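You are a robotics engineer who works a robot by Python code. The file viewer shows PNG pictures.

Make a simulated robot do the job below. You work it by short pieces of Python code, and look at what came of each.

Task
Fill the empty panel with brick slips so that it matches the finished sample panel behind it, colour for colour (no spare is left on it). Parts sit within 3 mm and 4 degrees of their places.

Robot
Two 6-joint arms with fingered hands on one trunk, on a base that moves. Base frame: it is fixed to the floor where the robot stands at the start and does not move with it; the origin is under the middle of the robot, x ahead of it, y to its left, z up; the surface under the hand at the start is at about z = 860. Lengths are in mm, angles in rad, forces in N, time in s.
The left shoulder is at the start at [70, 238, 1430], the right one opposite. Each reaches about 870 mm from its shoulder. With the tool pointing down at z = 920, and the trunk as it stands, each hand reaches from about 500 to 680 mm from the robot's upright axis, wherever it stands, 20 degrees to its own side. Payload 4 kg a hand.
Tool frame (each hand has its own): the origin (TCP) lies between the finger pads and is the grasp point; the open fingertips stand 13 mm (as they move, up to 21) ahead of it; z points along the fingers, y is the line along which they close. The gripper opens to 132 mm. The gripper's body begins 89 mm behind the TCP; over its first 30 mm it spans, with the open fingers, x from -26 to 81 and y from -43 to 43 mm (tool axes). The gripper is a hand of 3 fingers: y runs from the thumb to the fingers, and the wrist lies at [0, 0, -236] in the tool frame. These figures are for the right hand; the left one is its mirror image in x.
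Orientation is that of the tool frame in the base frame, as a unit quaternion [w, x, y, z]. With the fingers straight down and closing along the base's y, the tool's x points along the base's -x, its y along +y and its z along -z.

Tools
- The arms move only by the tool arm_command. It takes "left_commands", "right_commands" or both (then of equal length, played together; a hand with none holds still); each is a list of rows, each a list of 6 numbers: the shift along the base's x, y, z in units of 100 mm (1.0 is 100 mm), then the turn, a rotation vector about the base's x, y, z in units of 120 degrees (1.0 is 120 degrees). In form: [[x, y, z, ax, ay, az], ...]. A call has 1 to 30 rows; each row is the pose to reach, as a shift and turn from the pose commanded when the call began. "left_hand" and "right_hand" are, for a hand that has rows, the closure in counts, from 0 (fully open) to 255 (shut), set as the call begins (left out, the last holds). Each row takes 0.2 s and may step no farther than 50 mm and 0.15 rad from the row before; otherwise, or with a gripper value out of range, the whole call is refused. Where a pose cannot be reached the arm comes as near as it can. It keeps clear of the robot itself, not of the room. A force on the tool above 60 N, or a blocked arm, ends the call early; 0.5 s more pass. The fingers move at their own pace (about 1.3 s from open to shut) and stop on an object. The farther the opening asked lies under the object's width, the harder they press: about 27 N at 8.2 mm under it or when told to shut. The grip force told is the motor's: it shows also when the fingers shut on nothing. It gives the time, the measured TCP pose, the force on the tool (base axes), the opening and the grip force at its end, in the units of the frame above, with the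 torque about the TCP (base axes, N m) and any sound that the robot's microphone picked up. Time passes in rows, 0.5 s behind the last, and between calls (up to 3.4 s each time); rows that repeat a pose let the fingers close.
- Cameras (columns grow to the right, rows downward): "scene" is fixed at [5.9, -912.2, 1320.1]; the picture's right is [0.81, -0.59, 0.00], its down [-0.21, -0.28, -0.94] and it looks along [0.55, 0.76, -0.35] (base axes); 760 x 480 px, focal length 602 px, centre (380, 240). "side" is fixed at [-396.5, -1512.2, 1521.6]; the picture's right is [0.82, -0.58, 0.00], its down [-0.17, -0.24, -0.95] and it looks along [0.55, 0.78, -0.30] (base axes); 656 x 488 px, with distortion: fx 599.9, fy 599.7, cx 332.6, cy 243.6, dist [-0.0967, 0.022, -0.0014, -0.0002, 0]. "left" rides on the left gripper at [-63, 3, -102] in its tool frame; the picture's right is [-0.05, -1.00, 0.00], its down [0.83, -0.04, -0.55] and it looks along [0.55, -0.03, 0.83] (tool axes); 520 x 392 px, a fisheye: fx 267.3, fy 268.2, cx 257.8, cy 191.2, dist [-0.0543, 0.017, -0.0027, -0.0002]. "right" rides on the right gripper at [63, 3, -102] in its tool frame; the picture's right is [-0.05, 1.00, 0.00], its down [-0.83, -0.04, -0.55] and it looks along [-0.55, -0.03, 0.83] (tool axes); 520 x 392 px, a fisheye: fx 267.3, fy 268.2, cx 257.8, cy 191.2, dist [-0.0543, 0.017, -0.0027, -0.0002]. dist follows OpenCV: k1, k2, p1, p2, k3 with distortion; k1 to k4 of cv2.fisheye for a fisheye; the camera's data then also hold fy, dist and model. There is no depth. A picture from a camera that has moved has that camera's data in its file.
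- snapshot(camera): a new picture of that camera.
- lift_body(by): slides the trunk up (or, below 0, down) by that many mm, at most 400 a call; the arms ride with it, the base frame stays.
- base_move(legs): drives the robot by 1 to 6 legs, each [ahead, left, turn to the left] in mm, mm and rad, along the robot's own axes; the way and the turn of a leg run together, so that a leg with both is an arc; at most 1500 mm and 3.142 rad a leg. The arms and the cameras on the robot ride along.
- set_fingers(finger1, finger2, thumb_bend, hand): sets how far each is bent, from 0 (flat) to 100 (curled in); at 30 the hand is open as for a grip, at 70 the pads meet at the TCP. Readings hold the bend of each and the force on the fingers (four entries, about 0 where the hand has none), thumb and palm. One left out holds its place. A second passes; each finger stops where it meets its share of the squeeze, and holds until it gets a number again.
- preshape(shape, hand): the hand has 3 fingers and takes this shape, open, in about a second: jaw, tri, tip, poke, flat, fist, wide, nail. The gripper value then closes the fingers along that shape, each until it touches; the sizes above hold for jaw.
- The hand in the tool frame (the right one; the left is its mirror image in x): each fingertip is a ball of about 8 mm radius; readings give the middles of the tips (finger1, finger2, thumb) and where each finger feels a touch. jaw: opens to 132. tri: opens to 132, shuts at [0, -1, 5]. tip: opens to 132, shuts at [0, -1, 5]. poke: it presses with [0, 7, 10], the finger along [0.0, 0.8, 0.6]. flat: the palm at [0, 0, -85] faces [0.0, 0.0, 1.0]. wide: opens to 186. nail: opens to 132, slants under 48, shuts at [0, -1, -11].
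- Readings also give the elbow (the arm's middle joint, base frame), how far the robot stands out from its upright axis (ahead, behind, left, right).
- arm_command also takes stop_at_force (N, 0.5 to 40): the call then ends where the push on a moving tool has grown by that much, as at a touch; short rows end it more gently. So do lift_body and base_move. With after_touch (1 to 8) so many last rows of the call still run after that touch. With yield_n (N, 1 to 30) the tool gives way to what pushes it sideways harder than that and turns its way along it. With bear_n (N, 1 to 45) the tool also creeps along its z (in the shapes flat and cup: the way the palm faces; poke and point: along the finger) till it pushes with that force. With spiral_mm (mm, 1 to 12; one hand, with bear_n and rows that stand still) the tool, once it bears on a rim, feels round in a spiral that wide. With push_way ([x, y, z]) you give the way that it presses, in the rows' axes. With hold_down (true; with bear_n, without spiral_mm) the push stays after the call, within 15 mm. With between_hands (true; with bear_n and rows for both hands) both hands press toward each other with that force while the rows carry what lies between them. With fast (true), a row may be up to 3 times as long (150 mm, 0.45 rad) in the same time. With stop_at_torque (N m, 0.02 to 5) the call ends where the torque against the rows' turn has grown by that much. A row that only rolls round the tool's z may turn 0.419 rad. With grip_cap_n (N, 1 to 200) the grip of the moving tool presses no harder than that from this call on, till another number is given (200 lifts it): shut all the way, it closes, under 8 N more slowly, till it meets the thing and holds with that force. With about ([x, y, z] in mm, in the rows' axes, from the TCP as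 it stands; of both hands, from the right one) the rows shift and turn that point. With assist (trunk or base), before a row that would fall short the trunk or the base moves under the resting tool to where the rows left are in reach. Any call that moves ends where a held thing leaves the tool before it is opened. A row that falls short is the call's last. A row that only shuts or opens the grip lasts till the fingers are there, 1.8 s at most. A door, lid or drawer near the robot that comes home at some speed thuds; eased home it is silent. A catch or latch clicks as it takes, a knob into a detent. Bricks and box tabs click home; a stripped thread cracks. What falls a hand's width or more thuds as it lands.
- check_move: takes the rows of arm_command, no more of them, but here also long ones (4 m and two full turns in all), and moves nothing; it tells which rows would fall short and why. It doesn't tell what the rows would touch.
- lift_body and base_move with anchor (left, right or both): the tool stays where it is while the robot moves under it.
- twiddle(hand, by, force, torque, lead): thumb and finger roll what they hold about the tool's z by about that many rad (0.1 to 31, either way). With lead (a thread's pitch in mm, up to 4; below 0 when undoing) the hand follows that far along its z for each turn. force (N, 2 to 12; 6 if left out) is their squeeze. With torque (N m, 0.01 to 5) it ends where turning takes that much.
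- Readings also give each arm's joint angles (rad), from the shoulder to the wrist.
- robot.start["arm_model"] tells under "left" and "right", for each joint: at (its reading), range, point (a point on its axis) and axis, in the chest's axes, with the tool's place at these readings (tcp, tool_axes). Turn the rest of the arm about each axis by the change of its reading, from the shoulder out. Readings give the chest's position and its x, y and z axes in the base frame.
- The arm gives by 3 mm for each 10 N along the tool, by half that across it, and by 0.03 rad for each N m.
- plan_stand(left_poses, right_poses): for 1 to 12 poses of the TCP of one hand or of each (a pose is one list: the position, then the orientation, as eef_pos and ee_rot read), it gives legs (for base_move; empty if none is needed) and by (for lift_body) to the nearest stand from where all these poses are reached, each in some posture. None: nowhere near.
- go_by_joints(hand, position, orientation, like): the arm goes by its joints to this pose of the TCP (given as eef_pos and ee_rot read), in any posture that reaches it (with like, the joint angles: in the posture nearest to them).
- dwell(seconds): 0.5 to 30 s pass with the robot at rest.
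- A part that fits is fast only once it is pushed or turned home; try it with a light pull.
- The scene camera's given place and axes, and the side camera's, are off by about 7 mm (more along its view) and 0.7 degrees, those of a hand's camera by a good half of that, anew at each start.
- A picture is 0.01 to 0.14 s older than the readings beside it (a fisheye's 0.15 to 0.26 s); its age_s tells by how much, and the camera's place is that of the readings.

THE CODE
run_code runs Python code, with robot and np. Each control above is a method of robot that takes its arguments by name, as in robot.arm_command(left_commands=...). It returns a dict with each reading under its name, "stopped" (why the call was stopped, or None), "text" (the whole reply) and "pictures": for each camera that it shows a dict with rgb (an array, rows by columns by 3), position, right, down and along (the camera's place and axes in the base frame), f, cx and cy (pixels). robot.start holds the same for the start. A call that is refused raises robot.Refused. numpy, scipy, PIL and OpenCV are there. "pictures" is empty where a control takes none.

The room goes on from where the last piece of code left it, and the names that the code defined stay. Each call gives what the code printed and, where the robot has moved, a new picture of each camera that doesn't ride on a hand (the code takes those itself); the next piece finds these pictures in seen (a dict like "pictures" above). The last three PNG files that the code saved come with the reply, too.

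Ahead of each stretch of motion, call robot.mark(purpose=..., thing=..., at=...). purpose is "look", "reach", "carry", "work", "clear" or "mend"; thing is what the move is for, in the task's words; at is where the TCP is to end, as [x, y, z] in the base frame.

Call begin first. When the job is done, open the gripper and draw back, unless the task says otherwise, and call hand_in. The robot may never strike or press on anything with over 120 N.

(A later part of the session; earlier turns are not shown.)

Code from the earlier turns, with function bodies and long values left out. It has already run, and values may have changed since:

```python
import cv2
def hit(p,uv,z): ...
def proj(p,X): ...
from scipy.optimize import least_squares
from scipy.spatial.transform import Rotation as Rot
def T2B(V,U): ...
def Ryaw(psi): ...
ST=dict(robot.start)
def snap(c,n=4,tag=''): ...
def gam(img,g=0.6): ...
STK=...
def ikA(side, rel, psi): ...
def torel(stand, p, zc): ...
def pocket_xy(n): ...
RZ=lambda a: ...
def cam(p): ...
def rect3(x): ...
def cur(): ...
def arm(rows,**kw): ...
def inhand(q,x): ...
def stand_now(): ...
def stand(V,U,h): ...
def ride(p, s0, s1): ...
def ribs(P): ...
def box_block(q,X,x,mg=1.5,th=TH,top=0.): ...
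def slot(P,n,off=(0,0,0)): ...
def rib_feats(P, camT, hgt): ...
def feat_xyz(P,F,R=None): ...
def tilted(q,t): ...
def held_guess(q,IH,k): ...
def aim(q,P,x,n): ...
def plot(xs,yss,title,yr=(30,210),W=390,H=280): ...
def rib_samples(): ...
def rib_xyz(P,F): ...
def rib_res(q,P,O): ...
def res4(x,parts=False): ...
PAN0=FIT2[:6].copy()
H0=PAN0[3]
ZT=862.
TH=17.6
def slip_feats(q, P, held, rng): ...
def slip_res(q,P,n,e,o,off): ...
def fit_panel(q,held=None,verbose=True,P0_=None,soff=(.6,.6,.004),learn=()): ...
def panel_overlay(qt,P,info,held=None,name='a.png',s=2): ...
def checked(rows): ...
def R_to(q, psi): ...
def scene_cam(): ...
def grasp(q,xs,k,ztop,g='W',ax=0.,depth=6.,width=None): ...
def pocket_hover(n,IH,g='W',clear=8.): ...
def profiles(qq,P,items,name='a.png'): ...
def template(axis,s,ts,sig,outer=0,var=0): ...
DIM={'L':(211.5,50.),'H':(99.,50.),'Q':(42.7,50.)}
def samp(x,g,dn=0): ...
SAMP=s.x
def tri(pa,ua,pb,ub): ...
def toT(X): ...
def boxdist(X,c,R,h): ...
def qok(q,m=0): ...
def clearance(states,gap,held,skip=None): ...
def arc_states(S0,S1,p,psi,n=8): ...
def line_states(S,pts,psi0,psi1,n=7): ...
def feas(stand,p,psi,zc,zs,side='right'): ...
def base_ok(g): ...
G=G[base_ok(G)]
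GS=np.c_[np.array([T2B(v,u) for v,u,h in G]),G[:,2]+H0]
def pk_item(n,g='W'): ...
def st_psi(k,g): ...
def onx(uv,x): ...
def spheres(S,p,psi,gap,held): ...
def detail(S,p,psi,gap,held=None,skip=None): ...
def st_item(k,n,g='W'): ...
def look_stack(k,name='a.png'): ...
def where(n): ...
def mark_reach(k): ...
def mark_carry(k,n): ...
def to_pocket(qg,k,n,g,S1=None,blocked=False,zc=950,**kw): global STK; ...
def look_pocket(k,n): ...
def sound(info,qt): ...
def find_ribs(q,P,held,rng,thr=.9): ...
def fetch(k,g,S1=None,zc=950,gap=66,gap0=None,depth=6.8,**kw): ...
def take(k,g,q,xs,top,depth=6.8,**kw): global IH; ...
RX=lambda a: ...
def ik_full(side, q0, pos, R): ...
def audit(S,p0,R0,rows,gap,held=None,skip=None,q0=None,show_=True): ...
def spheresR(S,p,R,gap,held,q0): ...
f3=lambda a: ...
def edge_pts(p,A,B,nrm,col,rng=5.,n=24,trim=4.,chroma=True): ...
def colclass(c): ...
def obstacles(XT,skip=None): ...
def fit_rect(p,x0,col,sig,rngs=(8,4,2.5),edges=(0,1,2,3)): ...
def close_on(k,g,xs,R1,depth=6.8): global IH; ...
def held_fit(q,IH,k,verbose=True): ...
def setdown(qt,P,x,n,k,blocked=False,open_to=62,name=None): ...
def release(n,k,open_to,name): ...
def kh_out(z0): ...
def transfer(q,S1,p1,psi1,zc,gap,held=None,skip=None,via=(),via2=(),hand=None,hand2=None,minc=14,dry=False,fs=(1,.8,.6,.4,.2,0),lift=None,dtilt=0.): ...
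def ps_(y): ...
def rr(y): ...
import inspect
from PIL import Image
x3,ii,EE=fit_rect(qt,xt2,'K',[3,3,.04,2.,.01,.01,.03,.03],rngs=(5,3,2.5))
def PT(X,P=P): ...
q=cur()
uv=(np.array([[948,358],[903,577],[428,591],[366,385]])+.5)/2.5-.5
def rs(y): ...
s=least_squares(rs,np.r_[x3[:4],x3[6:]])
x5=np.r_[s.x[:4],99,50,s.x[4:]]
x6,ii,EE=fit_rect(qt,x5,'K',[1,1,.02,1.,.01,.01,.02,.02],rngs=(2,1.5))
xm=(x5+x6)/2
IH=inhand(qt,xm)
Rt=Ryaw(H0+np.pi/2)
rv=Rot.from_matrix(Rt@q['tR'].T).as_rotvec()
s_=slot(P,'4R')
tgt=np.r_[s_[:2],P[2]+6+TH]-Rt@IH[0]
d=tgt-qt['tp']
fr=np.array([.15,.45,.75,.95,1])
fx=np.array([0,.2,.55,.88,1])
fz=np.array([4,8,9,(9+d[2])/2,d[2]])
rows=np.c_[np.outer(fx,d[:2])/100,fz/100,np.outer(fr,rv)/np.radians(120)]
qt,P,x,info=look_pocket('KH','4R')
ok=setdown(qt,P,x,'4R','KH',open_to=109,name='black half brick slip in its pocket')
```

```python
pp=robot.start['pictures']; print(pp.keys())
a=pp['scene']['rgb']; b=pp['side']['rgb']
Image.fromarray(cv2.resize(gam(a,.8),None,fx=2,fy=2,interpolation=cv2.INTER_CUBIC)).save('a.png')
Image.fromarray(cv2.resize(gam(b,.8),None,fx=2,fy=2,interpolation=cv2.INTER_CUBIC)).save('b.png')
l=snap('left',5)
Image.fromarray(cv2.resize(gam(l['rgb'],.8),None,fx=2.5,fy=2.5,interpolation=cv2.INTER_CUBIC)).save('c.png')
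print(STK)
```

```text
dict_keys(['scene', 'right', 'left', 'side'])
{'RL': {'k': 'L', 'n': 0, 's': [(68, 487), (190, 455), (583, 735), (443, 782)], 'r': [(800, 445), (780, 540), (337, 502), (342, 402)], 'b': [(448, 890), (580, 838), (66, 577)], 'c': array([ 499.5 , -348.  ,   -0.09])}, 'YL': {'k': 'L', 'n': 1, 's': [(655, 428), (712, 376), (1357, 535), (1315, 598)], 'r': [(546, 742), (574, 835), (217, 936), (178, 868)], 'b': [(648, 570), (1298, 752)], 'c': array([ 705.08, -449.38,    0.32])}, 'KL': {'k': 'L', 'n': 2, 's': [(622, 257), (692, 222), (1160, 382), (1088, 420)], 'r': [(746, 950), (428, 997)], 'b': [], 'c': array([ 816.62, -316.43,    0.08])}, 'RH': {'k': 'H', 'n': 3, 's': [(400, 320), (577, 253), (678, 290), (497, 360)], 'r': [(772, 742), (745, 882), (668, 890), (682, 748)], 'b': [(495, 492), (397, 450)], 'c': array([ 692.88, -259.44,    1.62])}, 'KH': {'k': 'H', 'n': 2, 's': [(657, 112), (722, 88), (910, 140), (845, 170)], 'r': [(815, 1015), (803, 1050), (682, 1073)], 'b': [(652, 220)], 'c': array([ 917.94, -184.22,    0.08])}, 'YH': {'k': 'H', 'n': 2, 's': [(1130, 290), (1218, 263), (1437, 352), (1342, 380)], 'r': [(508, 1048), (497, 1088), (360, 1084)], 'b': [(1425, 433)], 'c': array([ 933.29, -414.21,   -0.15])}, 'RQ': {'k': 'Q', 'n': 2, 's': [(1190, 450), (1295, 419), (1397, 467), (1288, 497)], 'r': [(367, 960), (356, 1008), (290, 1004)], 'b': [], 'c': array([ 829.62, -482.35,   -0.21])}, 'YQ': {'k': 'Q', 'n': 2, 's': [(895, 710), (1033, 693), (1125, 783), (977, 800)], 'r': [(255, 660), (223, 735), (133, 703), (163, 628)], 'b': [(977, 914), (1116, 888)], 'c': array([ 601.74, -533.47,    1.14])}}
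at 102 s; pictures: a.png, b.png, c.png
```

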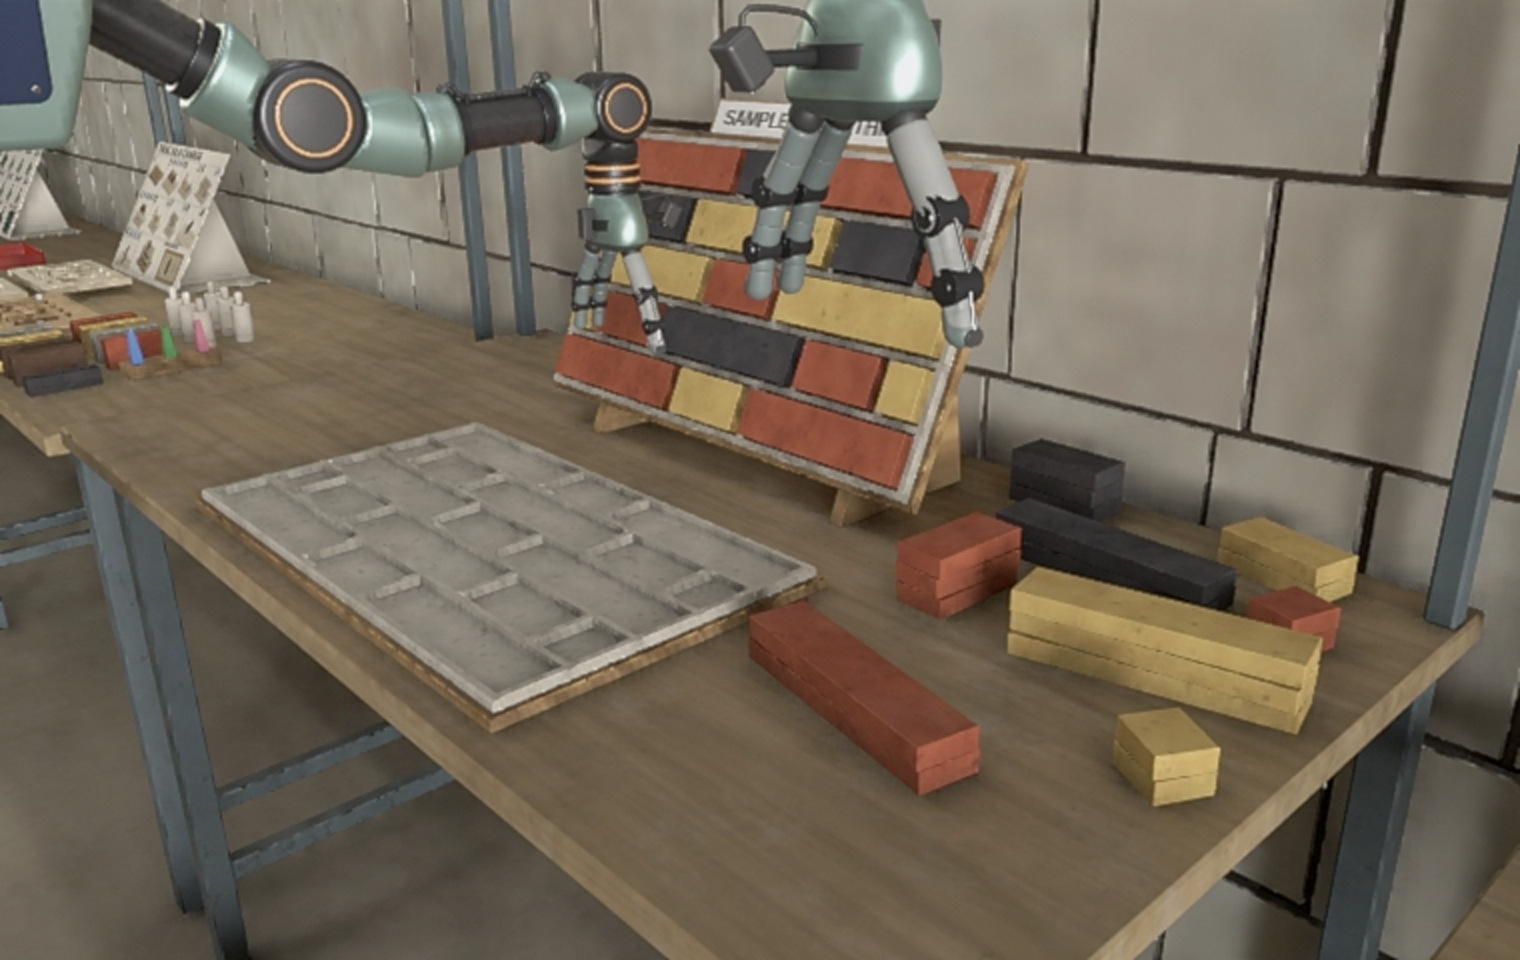

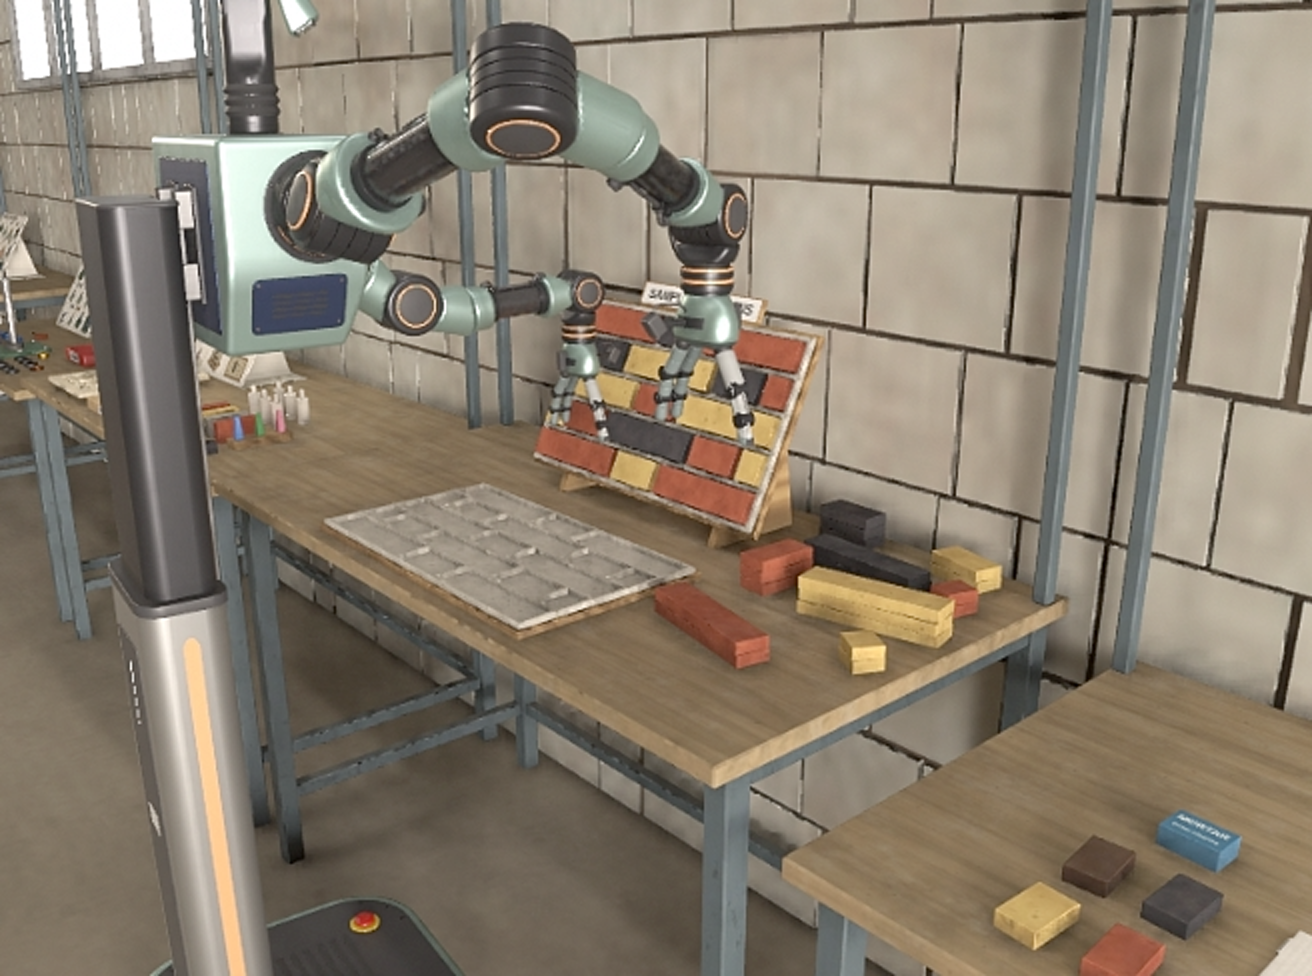

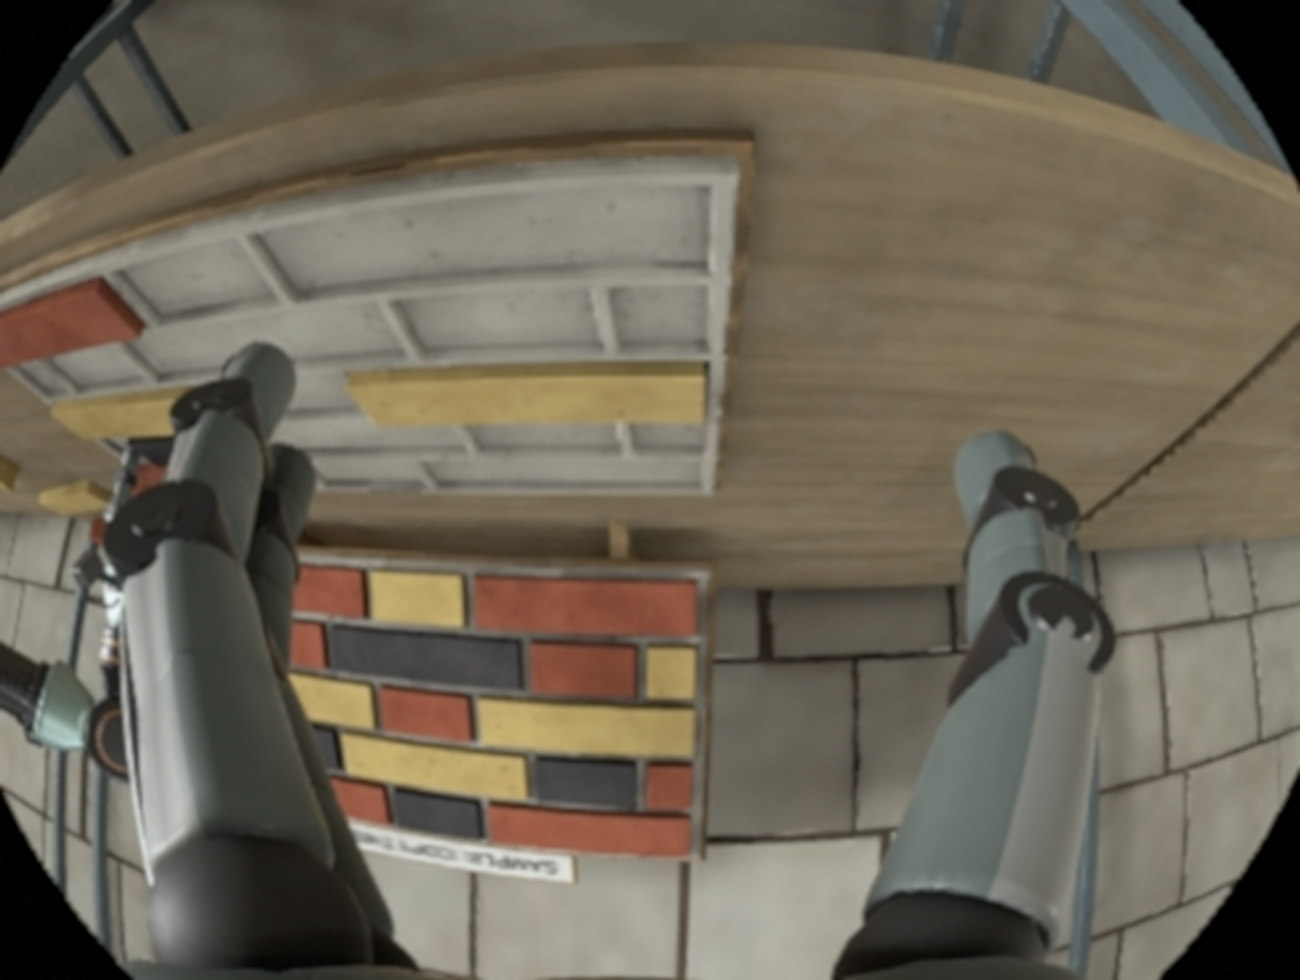

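```python
print(SAMP, toT(np.array([np.r_[STK['KH']['c'][:2],0]])))
cK=STK['KH']['c']; psF=cK[2]+np.pi
res=[]
for V in range(-340,-230,10):
  for U in range(-400,-140,20):
    for h in np.arange(.4,1.21,.1):
        if not base_ok(np.array([[V,U,h]],float))[0]: continue
        S=stand(V,U,h); ok=True; m=99; 
        for z in (ZT+2*TH-2,950):
            p=np.r_[cK[:2]+RZ(H0)[:2,:2]@[0,-12],z]
            q=ikA('right',torel(S,p,1430),psF-S[2])[0]
            if not (np.isfinite(q).all() and qok(q)): ok=False;break
        if not ok: continue
        dd=[detail(S,np.r_[cK[:2]+RZ(H0)[:2,:2]@[0,-12],z],psF,60,skip='KH') for z in (ZT+2*TH-2,950)]
        res.append((min(d.get('sample',45) for d in dd),V,U,round(h,1),q.round(2),dd))
res.sort(key=lambda r:-r[0]); print(len(res))
for r_ in res[:25]: print(r_)
```

```text
[273.33  -1.68 912.58   0.43] [[ 471.1 -327.1    0. ]]
112
(11, -320, -300, np.float64(1.1), array([-0.01,  1.11, -0.  ,  0.88,  1.21, -1.27, -2.65]), [{'sample': 18, 'wall': 0, 'table': 20, 'KL': 30}, {'sample': 11, 'wall': 0}])
(11, -320, -280, np.float64(1.0), array([ 0.23,  0.98,  0.  ,  0.83,  0.97, -1.37, -2.72]), [{'sample': 15, 'wall': 0, 'table': 20, 'KL': 30}, {'sample': 11, 'wall': 0}])
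(11, -320, -280, np.float64(1.1), array([-0.08,  1.14, -0.  ,  0.88,  1.29, -1.24, -2.67]), [{'sample': 17, 'wall': 0, 'table': 20, 'KL': 30}, {'sample': 11, 'wall': 0}])
(11, -310, -280, np.float64(0.9), array([ 0.39,  0.84,  0.  ,  0.84,  0.77, -1.45, -2.73]), [{'sample': 16, 'wall': 0, 'table': 20, 'KL': 30}, {'sample': 11, 'wall': 0}])
(11, -310, -280, np.float64(1.0), array([ 0.14,  1.  ,  0.  ,  0.92,  1.02, -1.36, -2.66]), [{'sample': 19, 'wall': 0, 'table': 20, 'KL': 30}, {'sample': 11, 'wall': 0}])
(11, -310, -260, np.float64(0.9), array([ 0.35,  0.88,  0.  ,  0.85,  0.82, -1.43, -2.75]), [{'sample': 15, 'wall': 0, 'table': 20, 'KL': 30}, {'sample': 11, 'wall': 0}])
(11, -310, -260, np.float64(1.0), array([ 0.08,  1.04,  0.  ,  0.92,  1.09, -1.33, -2.68]), [{'sample': 17, 'wall': 0, 'table': 20, 'KL': 30}, {'sample': 11, 'wall': 0}])
(11, -310, -240, np.float64(1.0), array([ 0.02,  1.08,  0.  ,  0.91,  1.16, -1.3 , -2.71]), [{'sample': 16, 'wall': 0, 'table': 20, 'KL': 30}, {'sample': 11, 'wall': 0}])
(11, -310, -220, np.float64(1.0), array([-0.03,  1.12, -0.  ,  0.9 ,  1.22, -1.27, -2.74]), [{'sample': 14, 'wall': 0, 'table': 20, 'KL': 30}, {'sample': 11, 'wall': 0}])
(11, -300, -280, np.float64(0.9), array([ 0.33,  0.86,  0.  ,  0.93,  0.81, -1.45, -2.69]), [{'sample': 19, 'wall': 0, 'table': 20, 'KL': 30}, {'sample': 11, 'wall': 0}])
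(11, -300, -280, np.float64(1.0), array([ 0.07,  1.03,  0.  ,  0.99,  1.07, -1.35, -2.61]), [{'sample': 22, 'wall': 0, 'table': 20, 'KL': 30}, {'sample': 11, 'wall': 0}])
(11, -300, -260, np.float64(0.8), array([ 0.49,  0.73,  0.  ,  0.84,  0.63, -1.48, -2.78]), [{'sample': 15, 'wall': 0, 'table': 20, 'KL': 30}, {'sample': 11, 'wall': 0}])
(11, -300, -260, np.float64(0.9), array([ 0.28,  0.9 ,  0.  ,  0.93,  0.86, -1.43, -2.7 ]), [{'sample': 18, 'wall': 0, 'table': 20, 'KL': 30}, {'sample': 11, 'wall': 0}])
(11, -300, -260, np.float64(1.0), array([ 0.  ,  1.07,  0.  ,  0.99,  1.14, -1.31, -2.63]), [{'sample': 20, 'wall': 0, 'table': 20, 'KL': 30}, {'sample': 11, 'wall': 0}])
(11, -300, -240, np.float64(0.9), array([ 0.23,  0.94,  0.  ,  0.93,  0.92, -1.41, -2.72]), [{'sample': 17, 'wall': 0, 'table': 20, 'KL': 30}, {'sample': 11, 'wall': 0}])
(11, -300, -240, np.float64(1.0), array([-0.06,  1.11, -0.  ,  0.99,  1.21, -1.27, -2.65]), [{'sample': 19, 'wall': 0, 'table': 20, 'KL': 30}, {'sample': 11, 'wall': 0}])
(11, -300, -220, np.float64(0.9), array([ 0.18,  0.97,  0.  ,  0.93,  0.97, -1.38, -2.74]), [{'sample': 15, 'wall': 0, 'table': 20, 'KL': 30}, {'sample': 11, 'wall': 0}])
(11, -290, -280, np.float64(0.8), array([ 0.47,  0.71,  0.  ,  0.91,  0.62, -1.51, -2.72]), [{'sample': 19, 'wall': 0, 'table': 20, 'KL': 30}, {'sample': 11, 'wall': 0}])
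(11, -290, -280, np.float64(0.9), array([ 0.26,  0.87,  0.  ,  1.  ,  0.84, -1.46, -2.64]), [{'sample': 22, 'wall': 0, 'table': 20, 'KL': 30}, {'sample': 11, 'wall': 0}])
(11, -290, -280, np.float64(1.0), array([-0.  ,  1.06, -0.  ,  1.06,  1.11, -1.33, -2.56]), [{'sample': 24, 'wall': 0, 'table': 20, 'KL': 30}, {'sample': 11, 'wall': 0}])
(11, -290, -260, np.float64(0.8), array([ 0.43,  0.75,  0.  ,  0.92,  0.67, -1.5 , -2.74]), [{'sample': 18, 'wall': 0, 'table': 20, 'KL': 30}, {'sample': 11, 'wall': 0}])
(11, -290, -260, np.float64(0.9), array([ 0.21,  0.92,  0.  ,  1.01,  0.9 , -1.43, -2.65]), [{'sample': 21, 'wall': 0, 'table': 20, 'KL': 30}, {'sample': 11, 'wall': 0}])
(11, -290, -260, np.float64(1.0), array([-0.08,  1.1 , -0.  ,  1.06,  1.19, -1.28, -2.58]), [{'sample': 23, 'wall': 0, 'table': 20, 'KL': 30}, {'sample': 11, 'wall': 0}])
(11, -290, -240, np.float64(0.8), array([ 0.39,  0.79,  0.  ,  0.93,  0.72, -1.49, -2.75]), [{'sample': 16, 'wall': 0, 'table': 20, 'KL': 30}, {'sample': 11, 'wall': 0}])
(11, -290, -240, np.float64(0.9), array([ 0.16,  0.96,  0.  ,  1.01,  0.96, -1.4 , -2.67]), [{'sample': 19, 'wall': 0, 'table': 20, 'KL': 30}, {'sample': 11, 'wall': 0}])
at 102 s; pictures: none, as the robot has not moved
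```

```python
def TP(V,U,z): return np.r_[T2B(V,U),z]
def nowall(states,gap,held,skip):
    best=(999,''); qs=[]
    for S,p,psi in states:
        o=spheres(S,p,psi,gap,held)
        if o is None or not qok(o[2]): return (-999,'reach'),None
        qs.append(o[2])
        for k,d in obstacles(toT(o[0]),skip).items():
            if k=='wall': continue
            m=(d-o[1]).min()
            if m<best[0]: best=(round(float(m),1),k)
    return best,np.array(qs)
res=[]
for V in range(-320,-250,10):
  for U in range(-340,-200,20):
    for h in np.arange(.6,1.11,.1):
        if not base_ok(np.array([[V,U,h]],float))[0]: continue
        S=stand(V,U,h)
        for Uc in (-365,-380,-400):
            pts=[TP(230,Uc+10,955),TP(385,Uc,955),TP(466,-348,945),TP(468,-346,895)]
            c,qs=nowall(line_states(S,pts,psF,psF,n=6),60,None,'KH')
            if qs is not None: res.append((c,V,U,round(h,1),Uc,qs[:,6].min().round(2),qs[:,1].max().round(2),qs[:,3].min().round(2),qs[:,5].min().round(2)))
res.sort(key=lambda r:-r[0][0]); print(len(res))
for r_ in res[:40]: print(r_)
```

```text
46
((15.5, 'sample'), -290, -260, np.float64(0.7), -400, np.float64(-2.9), np.float64(1.14), np.float64(0.52), np.float64(-1.56))
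((15.5, 'sample'), -280, -280, np.float64(0.7), -400, np.float64(-2.84), np.float64(1.0), np.float64(0.63), np.float64(-1.59))
((15.5, 'sample'), -270, -280, np.float64(0.6), -400, np.float64(-2.86), np.float64(0.68), np.float64(0.52), np.float64(-1.68))
((15.5, 'sample'), -270, -280, np.float64(0.7), -400, np.float64(-2.8), np.float64(1.01), np.float64(0.74), np.float64(-1.59))
((15.5, 'sample'), -270, -260, np.float64(0.6), -400, np.float64(-2.88), np.float64(0.79), np.float64(0.57), np.float64(-1.64))
((15.5, 'sample'), -270, -240, np.float64(0.6), -400, np.float64(-2.9), np.float64(0.92), np.float64(0.6), np.float64(-1.62))
((15.5, 'sample'), -260, -280, np.float64(0.6), -400, np.float64(-2.83), np.float64(0.69), np.float64(0.66), np.float64(-1.68))
((15.5, 'sample'), -260, -280, np.float64(0.7), -400, np.float64(-2.77), np.float64(1.01), np.float64(0.83), np.float64(-1.6))
((15.5, 'sample'), -260, -260, np.float64(0.6), -400, np.float64(-2.85), np.float64(0.8), np.float64(0.69), np.float64(-1.65))
((15.5, 'sample'), -260, -240, np.float64(0.6), -400, np.float64(-2.87), np.float64(0.93), np.float64(0.71), np.float64(-1.63))
((15.5, 'sample'), -260, -220, np.float64(0.6), -400, np.float64(-2.89), np.float64(1.08), np.float64(0.73), np.float64(-1.6))
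((12.5, 'sample'), -290, -260, np.float64(0.7), -380, np.float64(-2.9), np.float64(0.98), np.float64(0.52), np.float64(-1.58))
((12.5, 'sample'), -280, -280, np.float64(0.7), -380, np.float64(-2.84), np.float64(0.86), np.float64(0.63), np.float64(-1.61))
((12.5, 'sample'), -280, -260, np.float64(0.7), -380, np.float64(-2.85), np.float64(1.0), np.float64(0.66), np.float64(-1.58))
((12.5, 'sample'), -270, -280, np.float64(0.6), -380, np.float64(-2.86), np.float64(0.59), np.float64(0.52), np.float64(-1.74))
((12.5, 'sample'), -270, -280, np.float64(0.7), -380, np.float64(-2.8), np.float64(0.86), np.float64(0.74), np.float64(-1.61))
((12.5, 'sample'), -270, -260, np.float64(0.6), -380, np.float64(-2.88), np.float64(0.68), np.float64(0.57), np.float64(-1.68))
((12.5, 'sample'), -270, -260, np.float64(0.7), -380, np.float64(-2.82), np.float64(1.01), np.float64(0.76), np.float64(-1.58))
((12.5, 'sample'), -270, -240, np.float64(0.6), -380, np.float64(-2.9), np.float64(0.79), np.float64(0.6), np.float64(-1.64))
((12.5, 'sample'), -260, -280, np.float64(0.6), -380, np.float64(-2.83), np.float64(0.59), np.float64(0.66), np.float64(-1.74))
((12.5, 'sample'), -260, -280, np.float64(0.7), -380, np.float64(-2.77), np.float64(0.87), np.float64(0.83), np.float64(-1.61))
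((12.5, 'sample'), -260, -260, np.float64(0.6), -380, np.float64(-2.85), np.float64(0.69), np.float64(0.69), np.float64(-1.68))
((12.5, 'sample'), -260, -260, np.float64(0.7), -380, np.float64(-2.78), np.float64(1.01), np.float64(0.85), np.float64(-1.59))
((12.5, 'sample'), -260, -240, np.float64(0.6), -380, np.float64(-2.87), np.float64(0.8), np.float64(0.71), np.float64(-1.64))
((12.5, 'sample'), -260, -220, np.float64(0.6), -380, np.float64(-2.89), np.float64(0.93), np.float64(0.73), np.float64(-1.62))
((8.1, 'sample'), -300, -280, np.float64(0.8), -365, np.float64(-2.86), np.float64(1.12), np.float64(0.56), np.float64(-1.53))
((8.1, 'sample'), -290, -280, np.float64(0.8), -365, np.float64(-2.81), np.float64(1.13), np.float64(0.69), np.float64(-1.53))
((8.1, 'sample'), -290, -260, np.float64(0.7), -365, np.float64(-2.9), np.float64(0.89), np.float64(0.52), np.float64(-1.59))
((8.1, 'sample'), -280, -280, np.float64(0.7), -365, np.float64(-2.84), np.float64(0.77), np.float64(0.63), np.float64(-1.63))
((8.1, 'sample'), -280, -280, np.float64(0.8), -365, np.float64(-2.77), np.float64(1.14), np.float64(0.79), np.float64(-1.53))
((8.1, 'sample'), -280, -260, np.float64(0.7), -365, np.float64(-2.85), np.float64(0.89), np.float64(0.66), np.float64(-1.6))
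((8.1, 'sample'), -280, -240, np.float64(0.7), -365, np.float64(-2.87), np.float64(1.03), np.float64(0.67), np.float64(-1.57))
((8.1, 'sample'), -270, -280, np.float64(0.6), -365, np.float64(-2.86), np.float64(0.53), np.float64(0.52), np.float64(-1.78))
((8.1, 'sample'), -270, -280, np.float64(0.7), -365, np.float64(-2.8), np.float64(0.78), np.float64(0.74), np.float64(-1.63))
((8.1, 'sample'), -270, -280, np.float64(0.8), -365, np.float64(-2.73), np.float64(1.15), np.float64(0.87), np.float64(-1.53))
((8.1, 'sample'), -270, -260, np.float64(0.6), -365, np.float64(-2.88), np.float64(0.61), np.float64(0.57), np.float64(-1.72))
((8.1, 'sample'), -270, -260, np.float64(0.7), -365, np.float64(-2.82), np.float64(0.9), np.float64(0.76), np.float64(-1.6))
((8.1, 'sample'), -270, -240, np.float64(0.6), -365, np.float64(-2.9), np.float64(0.71), np.float64(0.6), np.float64(-1.67))
((8.1, 'sample'), -270, -240, np.float64(0.7), -365, np.float64(-2.83), np.float64(1.05), np.float64(0.78), np.float64(-1.57))
((8.1, 'sample'), -260, -280, np.float64(0.6), -365, np.float64(-2.83), np.float64(0.54), np.float64(0.66), np.float64(-1.79))
at 102 s; pictures: none, as the robot has not moved
```

```python
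print(G.shape,G.min(0),G.max(0))
for n in ['4L','5C','4C','2C','3C','1C','2R','2L','4RR','4LL','2RR','2LL']:
    it=pk_item(n); print(n,[int(feas(GS,it[1],it[2]+a,1430,it[3]).sum()) for a in (0,np.pi,np.pi/2,-np.pi/2)])
for k,n in [('YL',1),('KL',2),('RH',3),('RH',1),('YH',2),('RQ',2),('RQ',1),('YQ',2),('YQ',1)]:
    it=st_item(k,n); print(k,n,round(it[2],2),[int(feas(GS,it[1],it[2]+a,1430,it[3]).sum()) for a in (0,np.pi,np.pi/2,-np.pi/2,-np.pi)])
it=pk_item('4L'); m=feas(GS,it[1],it[2]+np.pi,1430,it[3]); g=G[m]; d=np.linalg.norm(g[:,:2]-[-272,-282],axis=1)+450*abs(g[:,2]-.72); print(g[np.argsort(d)[:10]],np.sort(d)[:10])
m=feas(GS,it[1],it[2],1430,it[3]); g=G[m]; d=np.linalg.norm(g[:,:2]-[-272,-282],axis=1)+450*abs(g[:,2]-.72); print(g[np.argsort(d)[:10]],np.sort(d)[:10])
```

```text
(10409, 3) [-740. -340.    0.] [-200.  380.    1.]
4L [1790, 1375, 1790, 1752]
5C [2325, 1366, 2325, 2291]
4C [2359, 1391, 2359, 2325]
2C [2203, 1304, 2203, 2170]
3C [2373, 1404, 2373, 2340]
1C [1800, 1072, 1800, 1766]
2R [2236, 1111, 2236, 2198]
2L [1623, 1268, 1623, 1585]
4RR [2105, 894, 2105, 2088]
4LL [1427, 1258, 1427, 1388]
2RR [2010, 878, 2010, 1977]
2LL [1286, 1152, 1286, 1250]
YL 1 0.32 [570, 42, 570, 570, 42]
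KL 2 0.08 [467, 35, 467, 467, 35]
RH 3 1.62 [1281, 1281, 338, 1281, 1281]
RH 1 1.62 [1132, 1132, 287, 1132, 1132]
YH 2 -0.15 [8, 0, 8, 8, 0]
RQ 2 -0.21 [193, 33, 193, 193, 33]
RQ 1 -0.21 [161, 24, 161, 161, 24]
YQ 2 1.14 [536, 536, 413, 536, 536]
YQ 1 1.14 [483, 483, 372, 483, 483]
[[-420.  -220.     1. ]
 [-460.  -180.     0.9]
 [-420.  -200.     1. ]
 [-480.  -120.     0.8]
 [-440.  -140.     0.9]
 [-400.  -160.     1. ]
 [-440.  -220.     1. ]
 [-460.  -160.     0.9]
 [-420.  -180.     1. ]
 [-460.   -80.     0.8]] [286.46 294.89 295.2  299.64 300.97 302.83 305.08 305.12 305.74 311.95]
[[-420.  -220.     1. ]
 [-460.  -180.     0.9]
 [-420.  -200.     1. ]
 [-480.  -120.     0.8]
 [-440.  -140.     0.9]
 [-400.  -160.     1. ]
 [-440.  -220.     1. ]
 [-460.  -160.     0.9]
 [-420.  -180.     1. ]
 [-460.   -80.     0.8]] [286.46 294.89 295.2  299.64 300.97 302.83 305.08 305.12 305.74 311.95]
at 102 s; pictures: none, as the robot has not moved
```

```python
GOFF={'W':0.,'F':np.pi,'L':np.pi/2}
def pocket_hover(n,IH,g='W',clear=8.):
    psi=H0+GOFF[g]; R=Ryaw(psi); c=np.r_[pocket_xy(n),PAN0[2]+clear+TH]
    return c-R@IH[0],psi
def to_pocket(qg,k,n,g,S1=None,blocked=False,zc=950,**kw):
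    global STK
    STK[k]['n']-=1
    tgt,psi=pocket_hover(n,IH,g,clear=14. if blocked else 7.)
    L,W=DIM[k[1]]; held=(L,W) if g!='L' else (W,L)
    mark_carry(k,n)
    try: transfer(qg,S1,tgt,psi,zc,held[1]-5,held,**kw)
    except AssertionError:
        if np.linalg.norm(np.array(ST['right_eef_pos'])-qg['tp'])<6: STK[k]['n']+=1
        raise
    return look_pocket(k,n)
def yaw(R): return (np.arctan2(R[1,1],R[0,1])+2.2)%(2*np.pi)-2.2
q=cur(); S1=stand(-272,-282,.72); via2=[(200,-365,955),(275,-400,955),(385,-400,955)]; pH=TP(464,-348,940)
print(nowall(line_states(S1,[TP(*v) for v in via2]+[pH],psF,psF),62,None,'KH')[0], detail(S1,pH,psF,62,skip='KH'))
transfer(q,S1,pH,psF,940,109,skip='KH',via2=via2,minc=-20,dry=True,fs=(1,),lift=950)
S0=stand_now(); b=ride(TP(*via2[0]),S1,S0); pb=psF-(S1[2]-S0[2])
print(toT(b[None]),clearance(line_states(S0,[np.r_[q['tp'][:2],950],b],yaw(q['tR']),pb)+arc_states(S0,S1,b,pb),109,None))
print(ikA('right',torel(S0,b,1430),pb-S0[2]))
```

```text
(15.7, 'sample') {'sample': 16, 'wall': 7}
clearance (-0.2, 'wall') share before the drive 1
[[ 113.67 -311.2   955.  ]] (27.2, 'RH')
[[-0.46  0.88 -0.    2.13  0.76 -1.5  -1.97]]
at 102 s; pictures: none, as the robot has not moved
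```

```python
mark_reach('KH')
transfer(q,S1,pH,psF,940,109,skip='KH',via2=via2,minc=-2,fs=(1,),lift=950,hand2=62)
q,xs,top=look_stack('KH')
Image.fromarray(cv2.resize(gam(q['rgb'],.6),None,fx=2.5,fy=2.5,interpolation=cv2.INTER_CUBIC)).save('b.png')
print(toT(q['tp'][None]))
```

```text
clearance (-0.2, 'wall') share before the drive 1
right t 105.5 pos [ 560.6 -207.8  956.1] yaw 3.222 tilt [-5.77  2.6 ] F [-0.4, 0.1, -1.1] T [0.02, -0.02, -0.02] gap 108.5 grip 0.0 q [-0.482, 0.925, 0.0, 2.143, 0.796, -1.471, -1.941] stop None
drive [ 29.25 -97.53   0.  ] aim [ 174.33 -219.9     0.83] got [174.5, -215.3, 0.83] t 107.3 stop None
right t 110.1 pos [ 910.9 -207.4  938.5] yaw 3.219 tilt [-2.72 -2.94] F [0.5, -0.5, 1.0] T [-0.02, -0.01, -0.02] gap 62.3 grip 0.0 q [0.452, 0.625, 0.0, 1.007, 0.553, -1.552, -2.705] stop None
KH [ 917.66 -184.24    0.04  897.73] moved [-0.28 -0.03 -0.04] dz 0.5 [(0, 16, -0.18, 0.18), (1, 33, 0.18, 0.21), (2, 16, -0.21, 0.21), (3, 33, 0.13, 0.2)]
[[ 462.43 -349.34  938.75]]
at 110 s; pictures: scene, side, a.png, b.png
```

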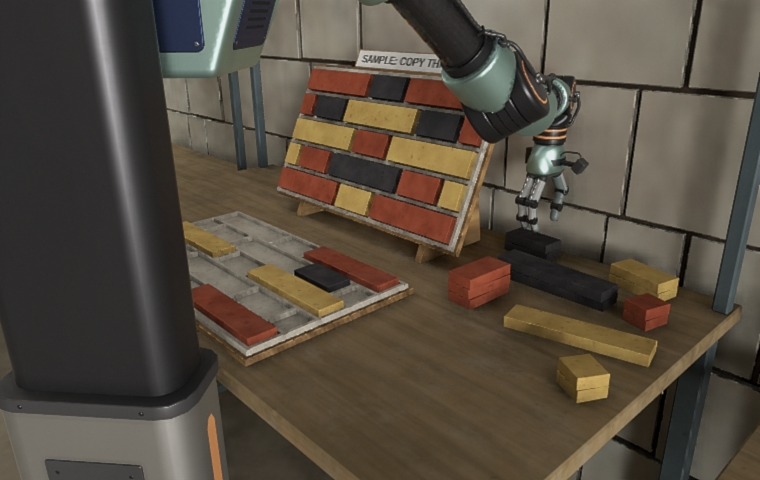

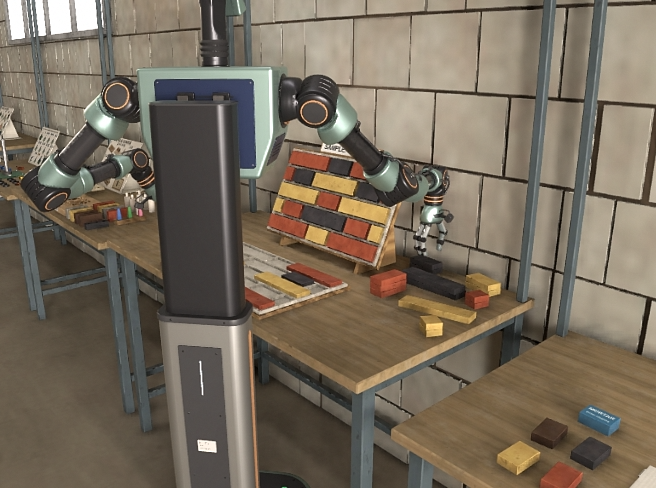

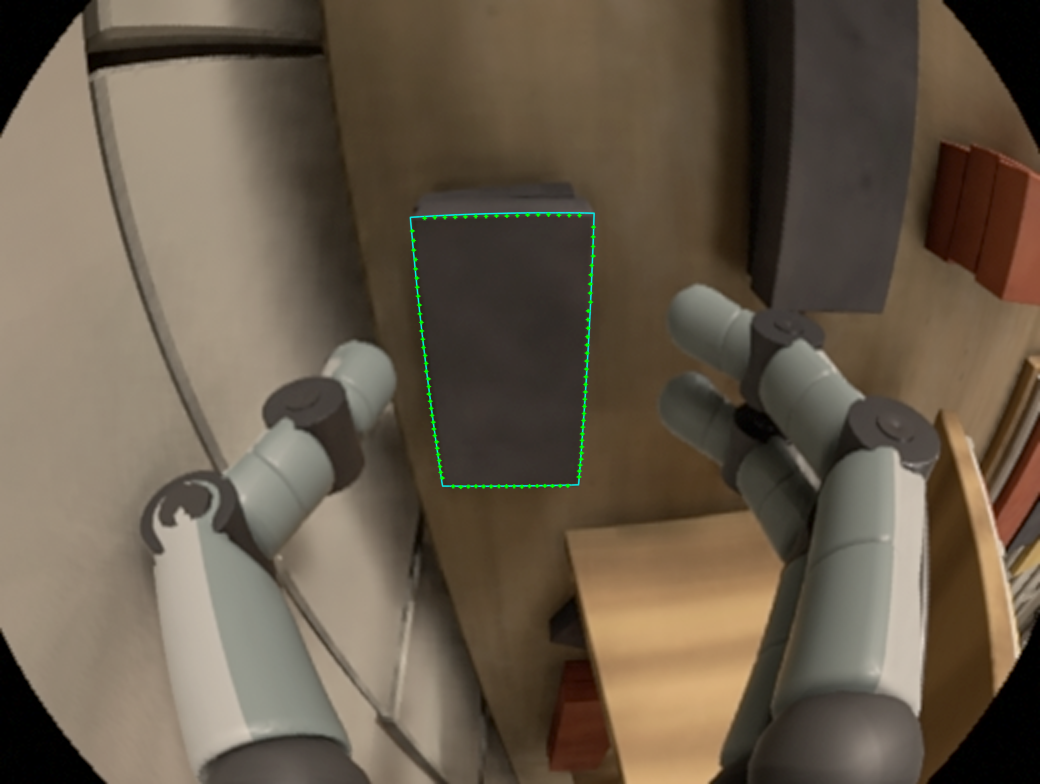

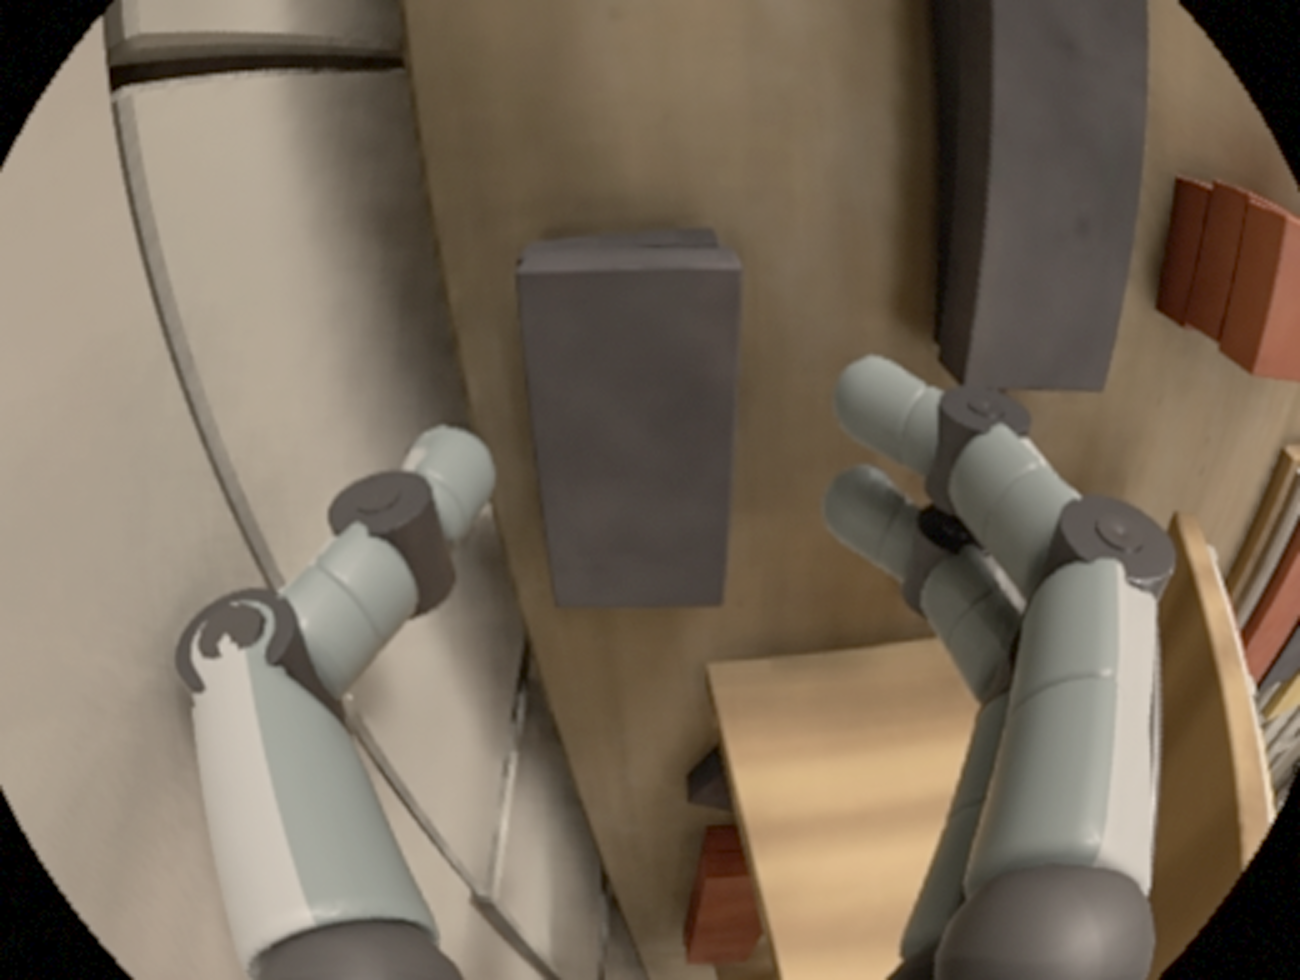

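```python
qB1=cam(snap('right',12))
img=gam(qB1['rgb'],.55); x0,y0,x1,y1=235,250,355,392; s=8
im=cv2.resize(img[y0:y1,x0:x1],None,fx=s,fy=s,interpolation=cv2.INTER_CUBIC)
for u in range(x0+5,x1,10): cv2.line(im,(int((u-x0+.5)*s),0),(int((u-x0+.5)*s),10),(255,255,0),1); cv2.putText(im,str(u),(int((u-x0)*s)-10,24),0,.4,(255,255,0),1)
for v in range(y0,y1,10): cv2.line(im,(0,int((v-y0+.5)*s)),(10,int((v-y0+.5)*s)),(255,255,0),1); cv2.putText(im,str(v),(12,int((v-y0+.5)*s)+4),0,.4,(255,255,0),1)
Image.fromarray(im).save('a.png')
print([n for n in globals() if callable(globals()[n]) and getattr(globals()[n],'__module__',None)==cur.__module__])
```

```text
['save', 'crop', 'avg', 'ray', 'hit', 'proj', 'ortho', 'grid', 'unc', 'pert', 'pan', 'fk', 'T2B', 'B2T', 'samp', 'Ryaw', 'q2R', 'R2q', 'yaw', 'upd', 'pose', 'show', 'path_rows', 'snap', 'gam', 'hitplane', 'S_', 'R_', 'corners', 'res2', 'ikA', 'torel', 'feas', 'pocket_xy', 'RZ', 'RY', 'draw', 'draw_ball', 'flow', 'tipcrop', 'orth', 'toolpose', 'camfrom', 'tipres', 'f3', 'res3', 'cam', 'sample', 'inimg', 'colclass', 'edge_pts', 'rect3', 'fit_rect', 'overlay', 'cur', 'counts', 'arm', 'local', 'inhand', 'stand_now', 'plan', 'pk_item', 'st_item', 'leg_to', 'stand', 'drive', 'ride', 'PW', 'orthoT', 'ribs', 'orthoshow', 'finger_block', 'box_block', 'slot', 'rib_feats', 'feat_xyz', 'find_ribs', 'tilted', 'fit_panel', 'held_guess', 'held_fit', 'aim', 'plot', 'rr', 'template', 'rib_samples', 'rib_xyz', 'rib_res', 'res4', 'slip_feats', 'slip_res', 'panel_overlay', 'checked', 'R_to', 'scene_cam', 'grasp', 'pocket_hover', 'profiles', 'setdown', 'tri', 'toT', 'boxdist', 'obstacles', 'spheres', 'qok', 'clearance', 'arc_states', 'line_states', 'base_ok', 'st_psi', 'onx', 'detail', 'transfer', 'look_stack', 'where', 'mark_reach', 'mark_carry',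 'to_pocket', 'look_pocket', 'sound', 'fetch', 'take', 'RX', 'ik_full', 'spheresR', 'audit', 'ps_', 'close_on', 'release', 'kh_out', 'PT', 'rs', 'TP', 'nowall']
at 110 s; pictures: a.png
```

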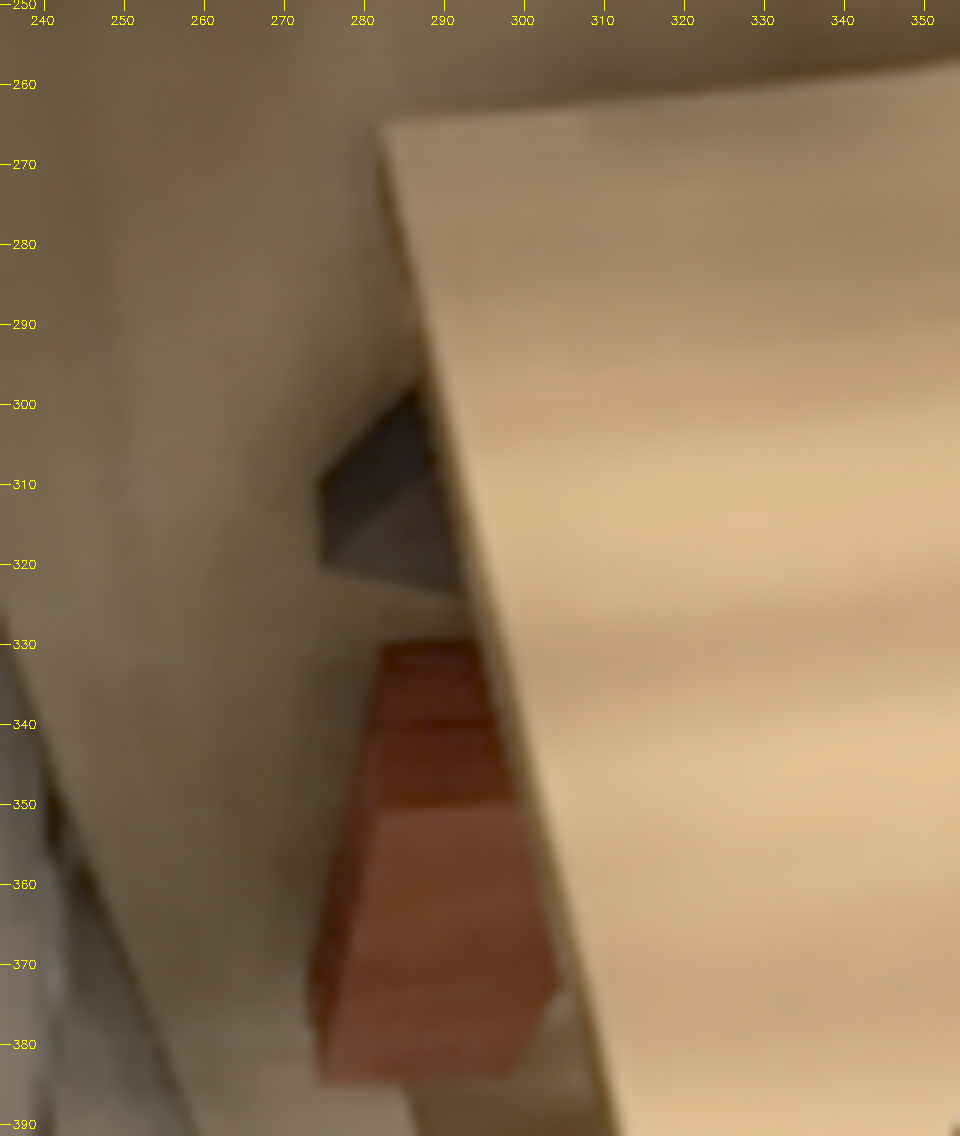

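```python
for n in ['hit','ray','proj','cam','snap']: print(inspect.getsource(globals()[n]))
print('cam at',toT(qB1['position'][None]))
def hT(p,uv,z): return toT(np.atleast_2d(hit(p,uv,z)))[0].round(1)
for nm,uv,z in [('red near bottom corner',(282.3,329.8),ZT),('red near top corner',(281.8,351),ZT+2*TH),('red near top right(occl)',(299,350),ZT+2*TH),('red far top L',(274.5,385),ZT+2*TH),('red far top R',(297.5,384),ZT+2*TH),('red right edge',(304,373),ZT+2*TH),('red far bottom L',(272.5,374),ZT),
  ('black bottom corner',(274.3,310),ZT),('black bottom edge',(286,298.5),ZT),('black top corner',(275,320),ZT+TH),('black top far edge',(292,324.3),ZT+TH),('support corner',(282,265),ZT),('support base',(355,257),ZT),('far support base',(285,386),ZT),('table back edge',(235,327),ZT),('table back edge',(259,391),ZT),('table back edge',(163,10),ZT)]:
    print(nm,hT(qB1,uv,z))
```

```text
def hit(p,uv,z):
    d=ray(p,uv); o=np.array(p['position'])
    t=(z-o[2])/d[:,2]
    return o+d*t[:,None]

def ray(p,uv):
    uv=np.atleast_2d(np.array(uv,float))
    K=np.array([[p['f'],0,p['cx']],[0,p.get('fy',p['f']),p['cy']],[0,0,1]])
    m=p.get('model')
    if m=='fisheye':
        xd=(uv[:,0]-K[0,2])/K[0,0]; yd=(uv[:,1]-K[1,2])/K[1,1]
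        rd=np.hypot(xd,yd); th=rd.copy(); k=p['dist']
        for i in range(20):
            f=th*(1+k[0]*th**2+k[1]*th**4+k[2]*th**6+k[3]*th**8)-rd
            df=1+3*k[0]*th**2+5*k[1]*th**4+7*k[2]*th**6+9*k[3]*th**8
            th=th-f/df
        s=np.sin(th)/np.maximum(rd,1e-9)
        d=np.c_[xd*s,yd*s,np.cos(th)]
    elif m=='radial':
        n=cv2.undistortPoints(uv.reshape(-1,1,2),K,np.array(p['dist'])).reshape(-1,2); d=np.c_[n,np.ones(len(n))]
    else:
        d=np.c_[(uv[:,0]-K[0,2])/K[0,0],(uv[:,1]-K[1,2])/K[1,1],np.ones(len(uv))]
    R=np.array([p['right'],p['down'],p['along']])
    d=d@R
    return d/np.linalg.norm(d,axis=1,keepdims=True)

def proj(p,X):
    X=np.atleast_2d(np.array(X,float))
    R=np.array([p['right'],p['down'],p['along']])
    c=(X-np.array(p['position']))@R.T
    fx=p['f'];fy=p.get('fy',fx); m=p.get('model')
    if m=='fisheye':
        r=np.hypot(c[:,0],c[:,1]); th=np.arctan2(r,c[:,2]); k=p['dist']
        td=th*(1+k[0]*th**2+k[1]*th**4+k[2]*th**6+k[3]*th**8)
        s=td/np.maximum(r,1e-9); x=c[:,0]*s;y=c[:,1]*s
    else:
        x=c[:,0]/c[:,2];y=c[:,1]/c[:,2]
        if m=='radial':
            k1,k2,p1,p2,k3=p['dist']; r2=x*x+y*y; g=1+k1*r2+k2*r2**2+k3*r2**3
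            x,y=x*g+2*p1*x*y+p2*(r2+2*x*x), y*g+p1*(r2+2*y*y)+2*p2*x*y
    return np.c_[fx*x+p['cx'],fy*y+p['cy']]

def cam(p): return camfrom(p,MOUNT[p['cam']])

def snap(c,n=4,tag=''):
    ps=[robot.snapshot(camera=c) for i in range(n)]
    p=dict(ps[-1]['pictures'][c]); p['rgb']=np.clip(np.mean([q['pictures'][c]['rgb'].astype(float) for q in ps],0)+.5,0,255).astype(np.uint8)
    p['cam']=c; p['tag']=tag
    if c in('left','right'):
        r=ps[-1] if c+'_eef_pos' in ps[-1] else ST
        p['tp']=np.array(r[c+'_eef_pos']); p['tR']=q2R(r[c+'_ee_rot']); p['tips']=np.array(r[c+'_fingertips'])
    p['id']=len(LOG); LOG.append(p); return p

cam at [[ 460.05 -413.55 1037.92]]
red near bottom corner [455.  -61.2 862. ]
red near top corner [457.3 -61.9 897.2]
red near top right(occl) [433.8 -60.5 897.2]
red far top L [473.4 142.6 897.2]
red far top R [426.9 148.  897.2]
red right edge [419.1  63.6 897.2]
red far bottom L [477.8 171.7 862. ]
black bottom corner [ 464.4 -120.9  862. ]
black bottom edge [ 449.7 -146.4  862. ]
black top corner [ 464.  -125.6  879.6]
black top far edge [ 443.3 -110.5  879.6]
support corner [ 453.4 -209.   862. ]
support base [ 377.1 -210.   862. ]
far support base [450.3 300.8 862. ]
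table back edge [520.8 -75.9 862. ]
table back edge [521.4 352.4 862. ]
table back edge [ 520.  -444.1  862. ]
at 110 s; pictures: none, as the robot has not moved
```

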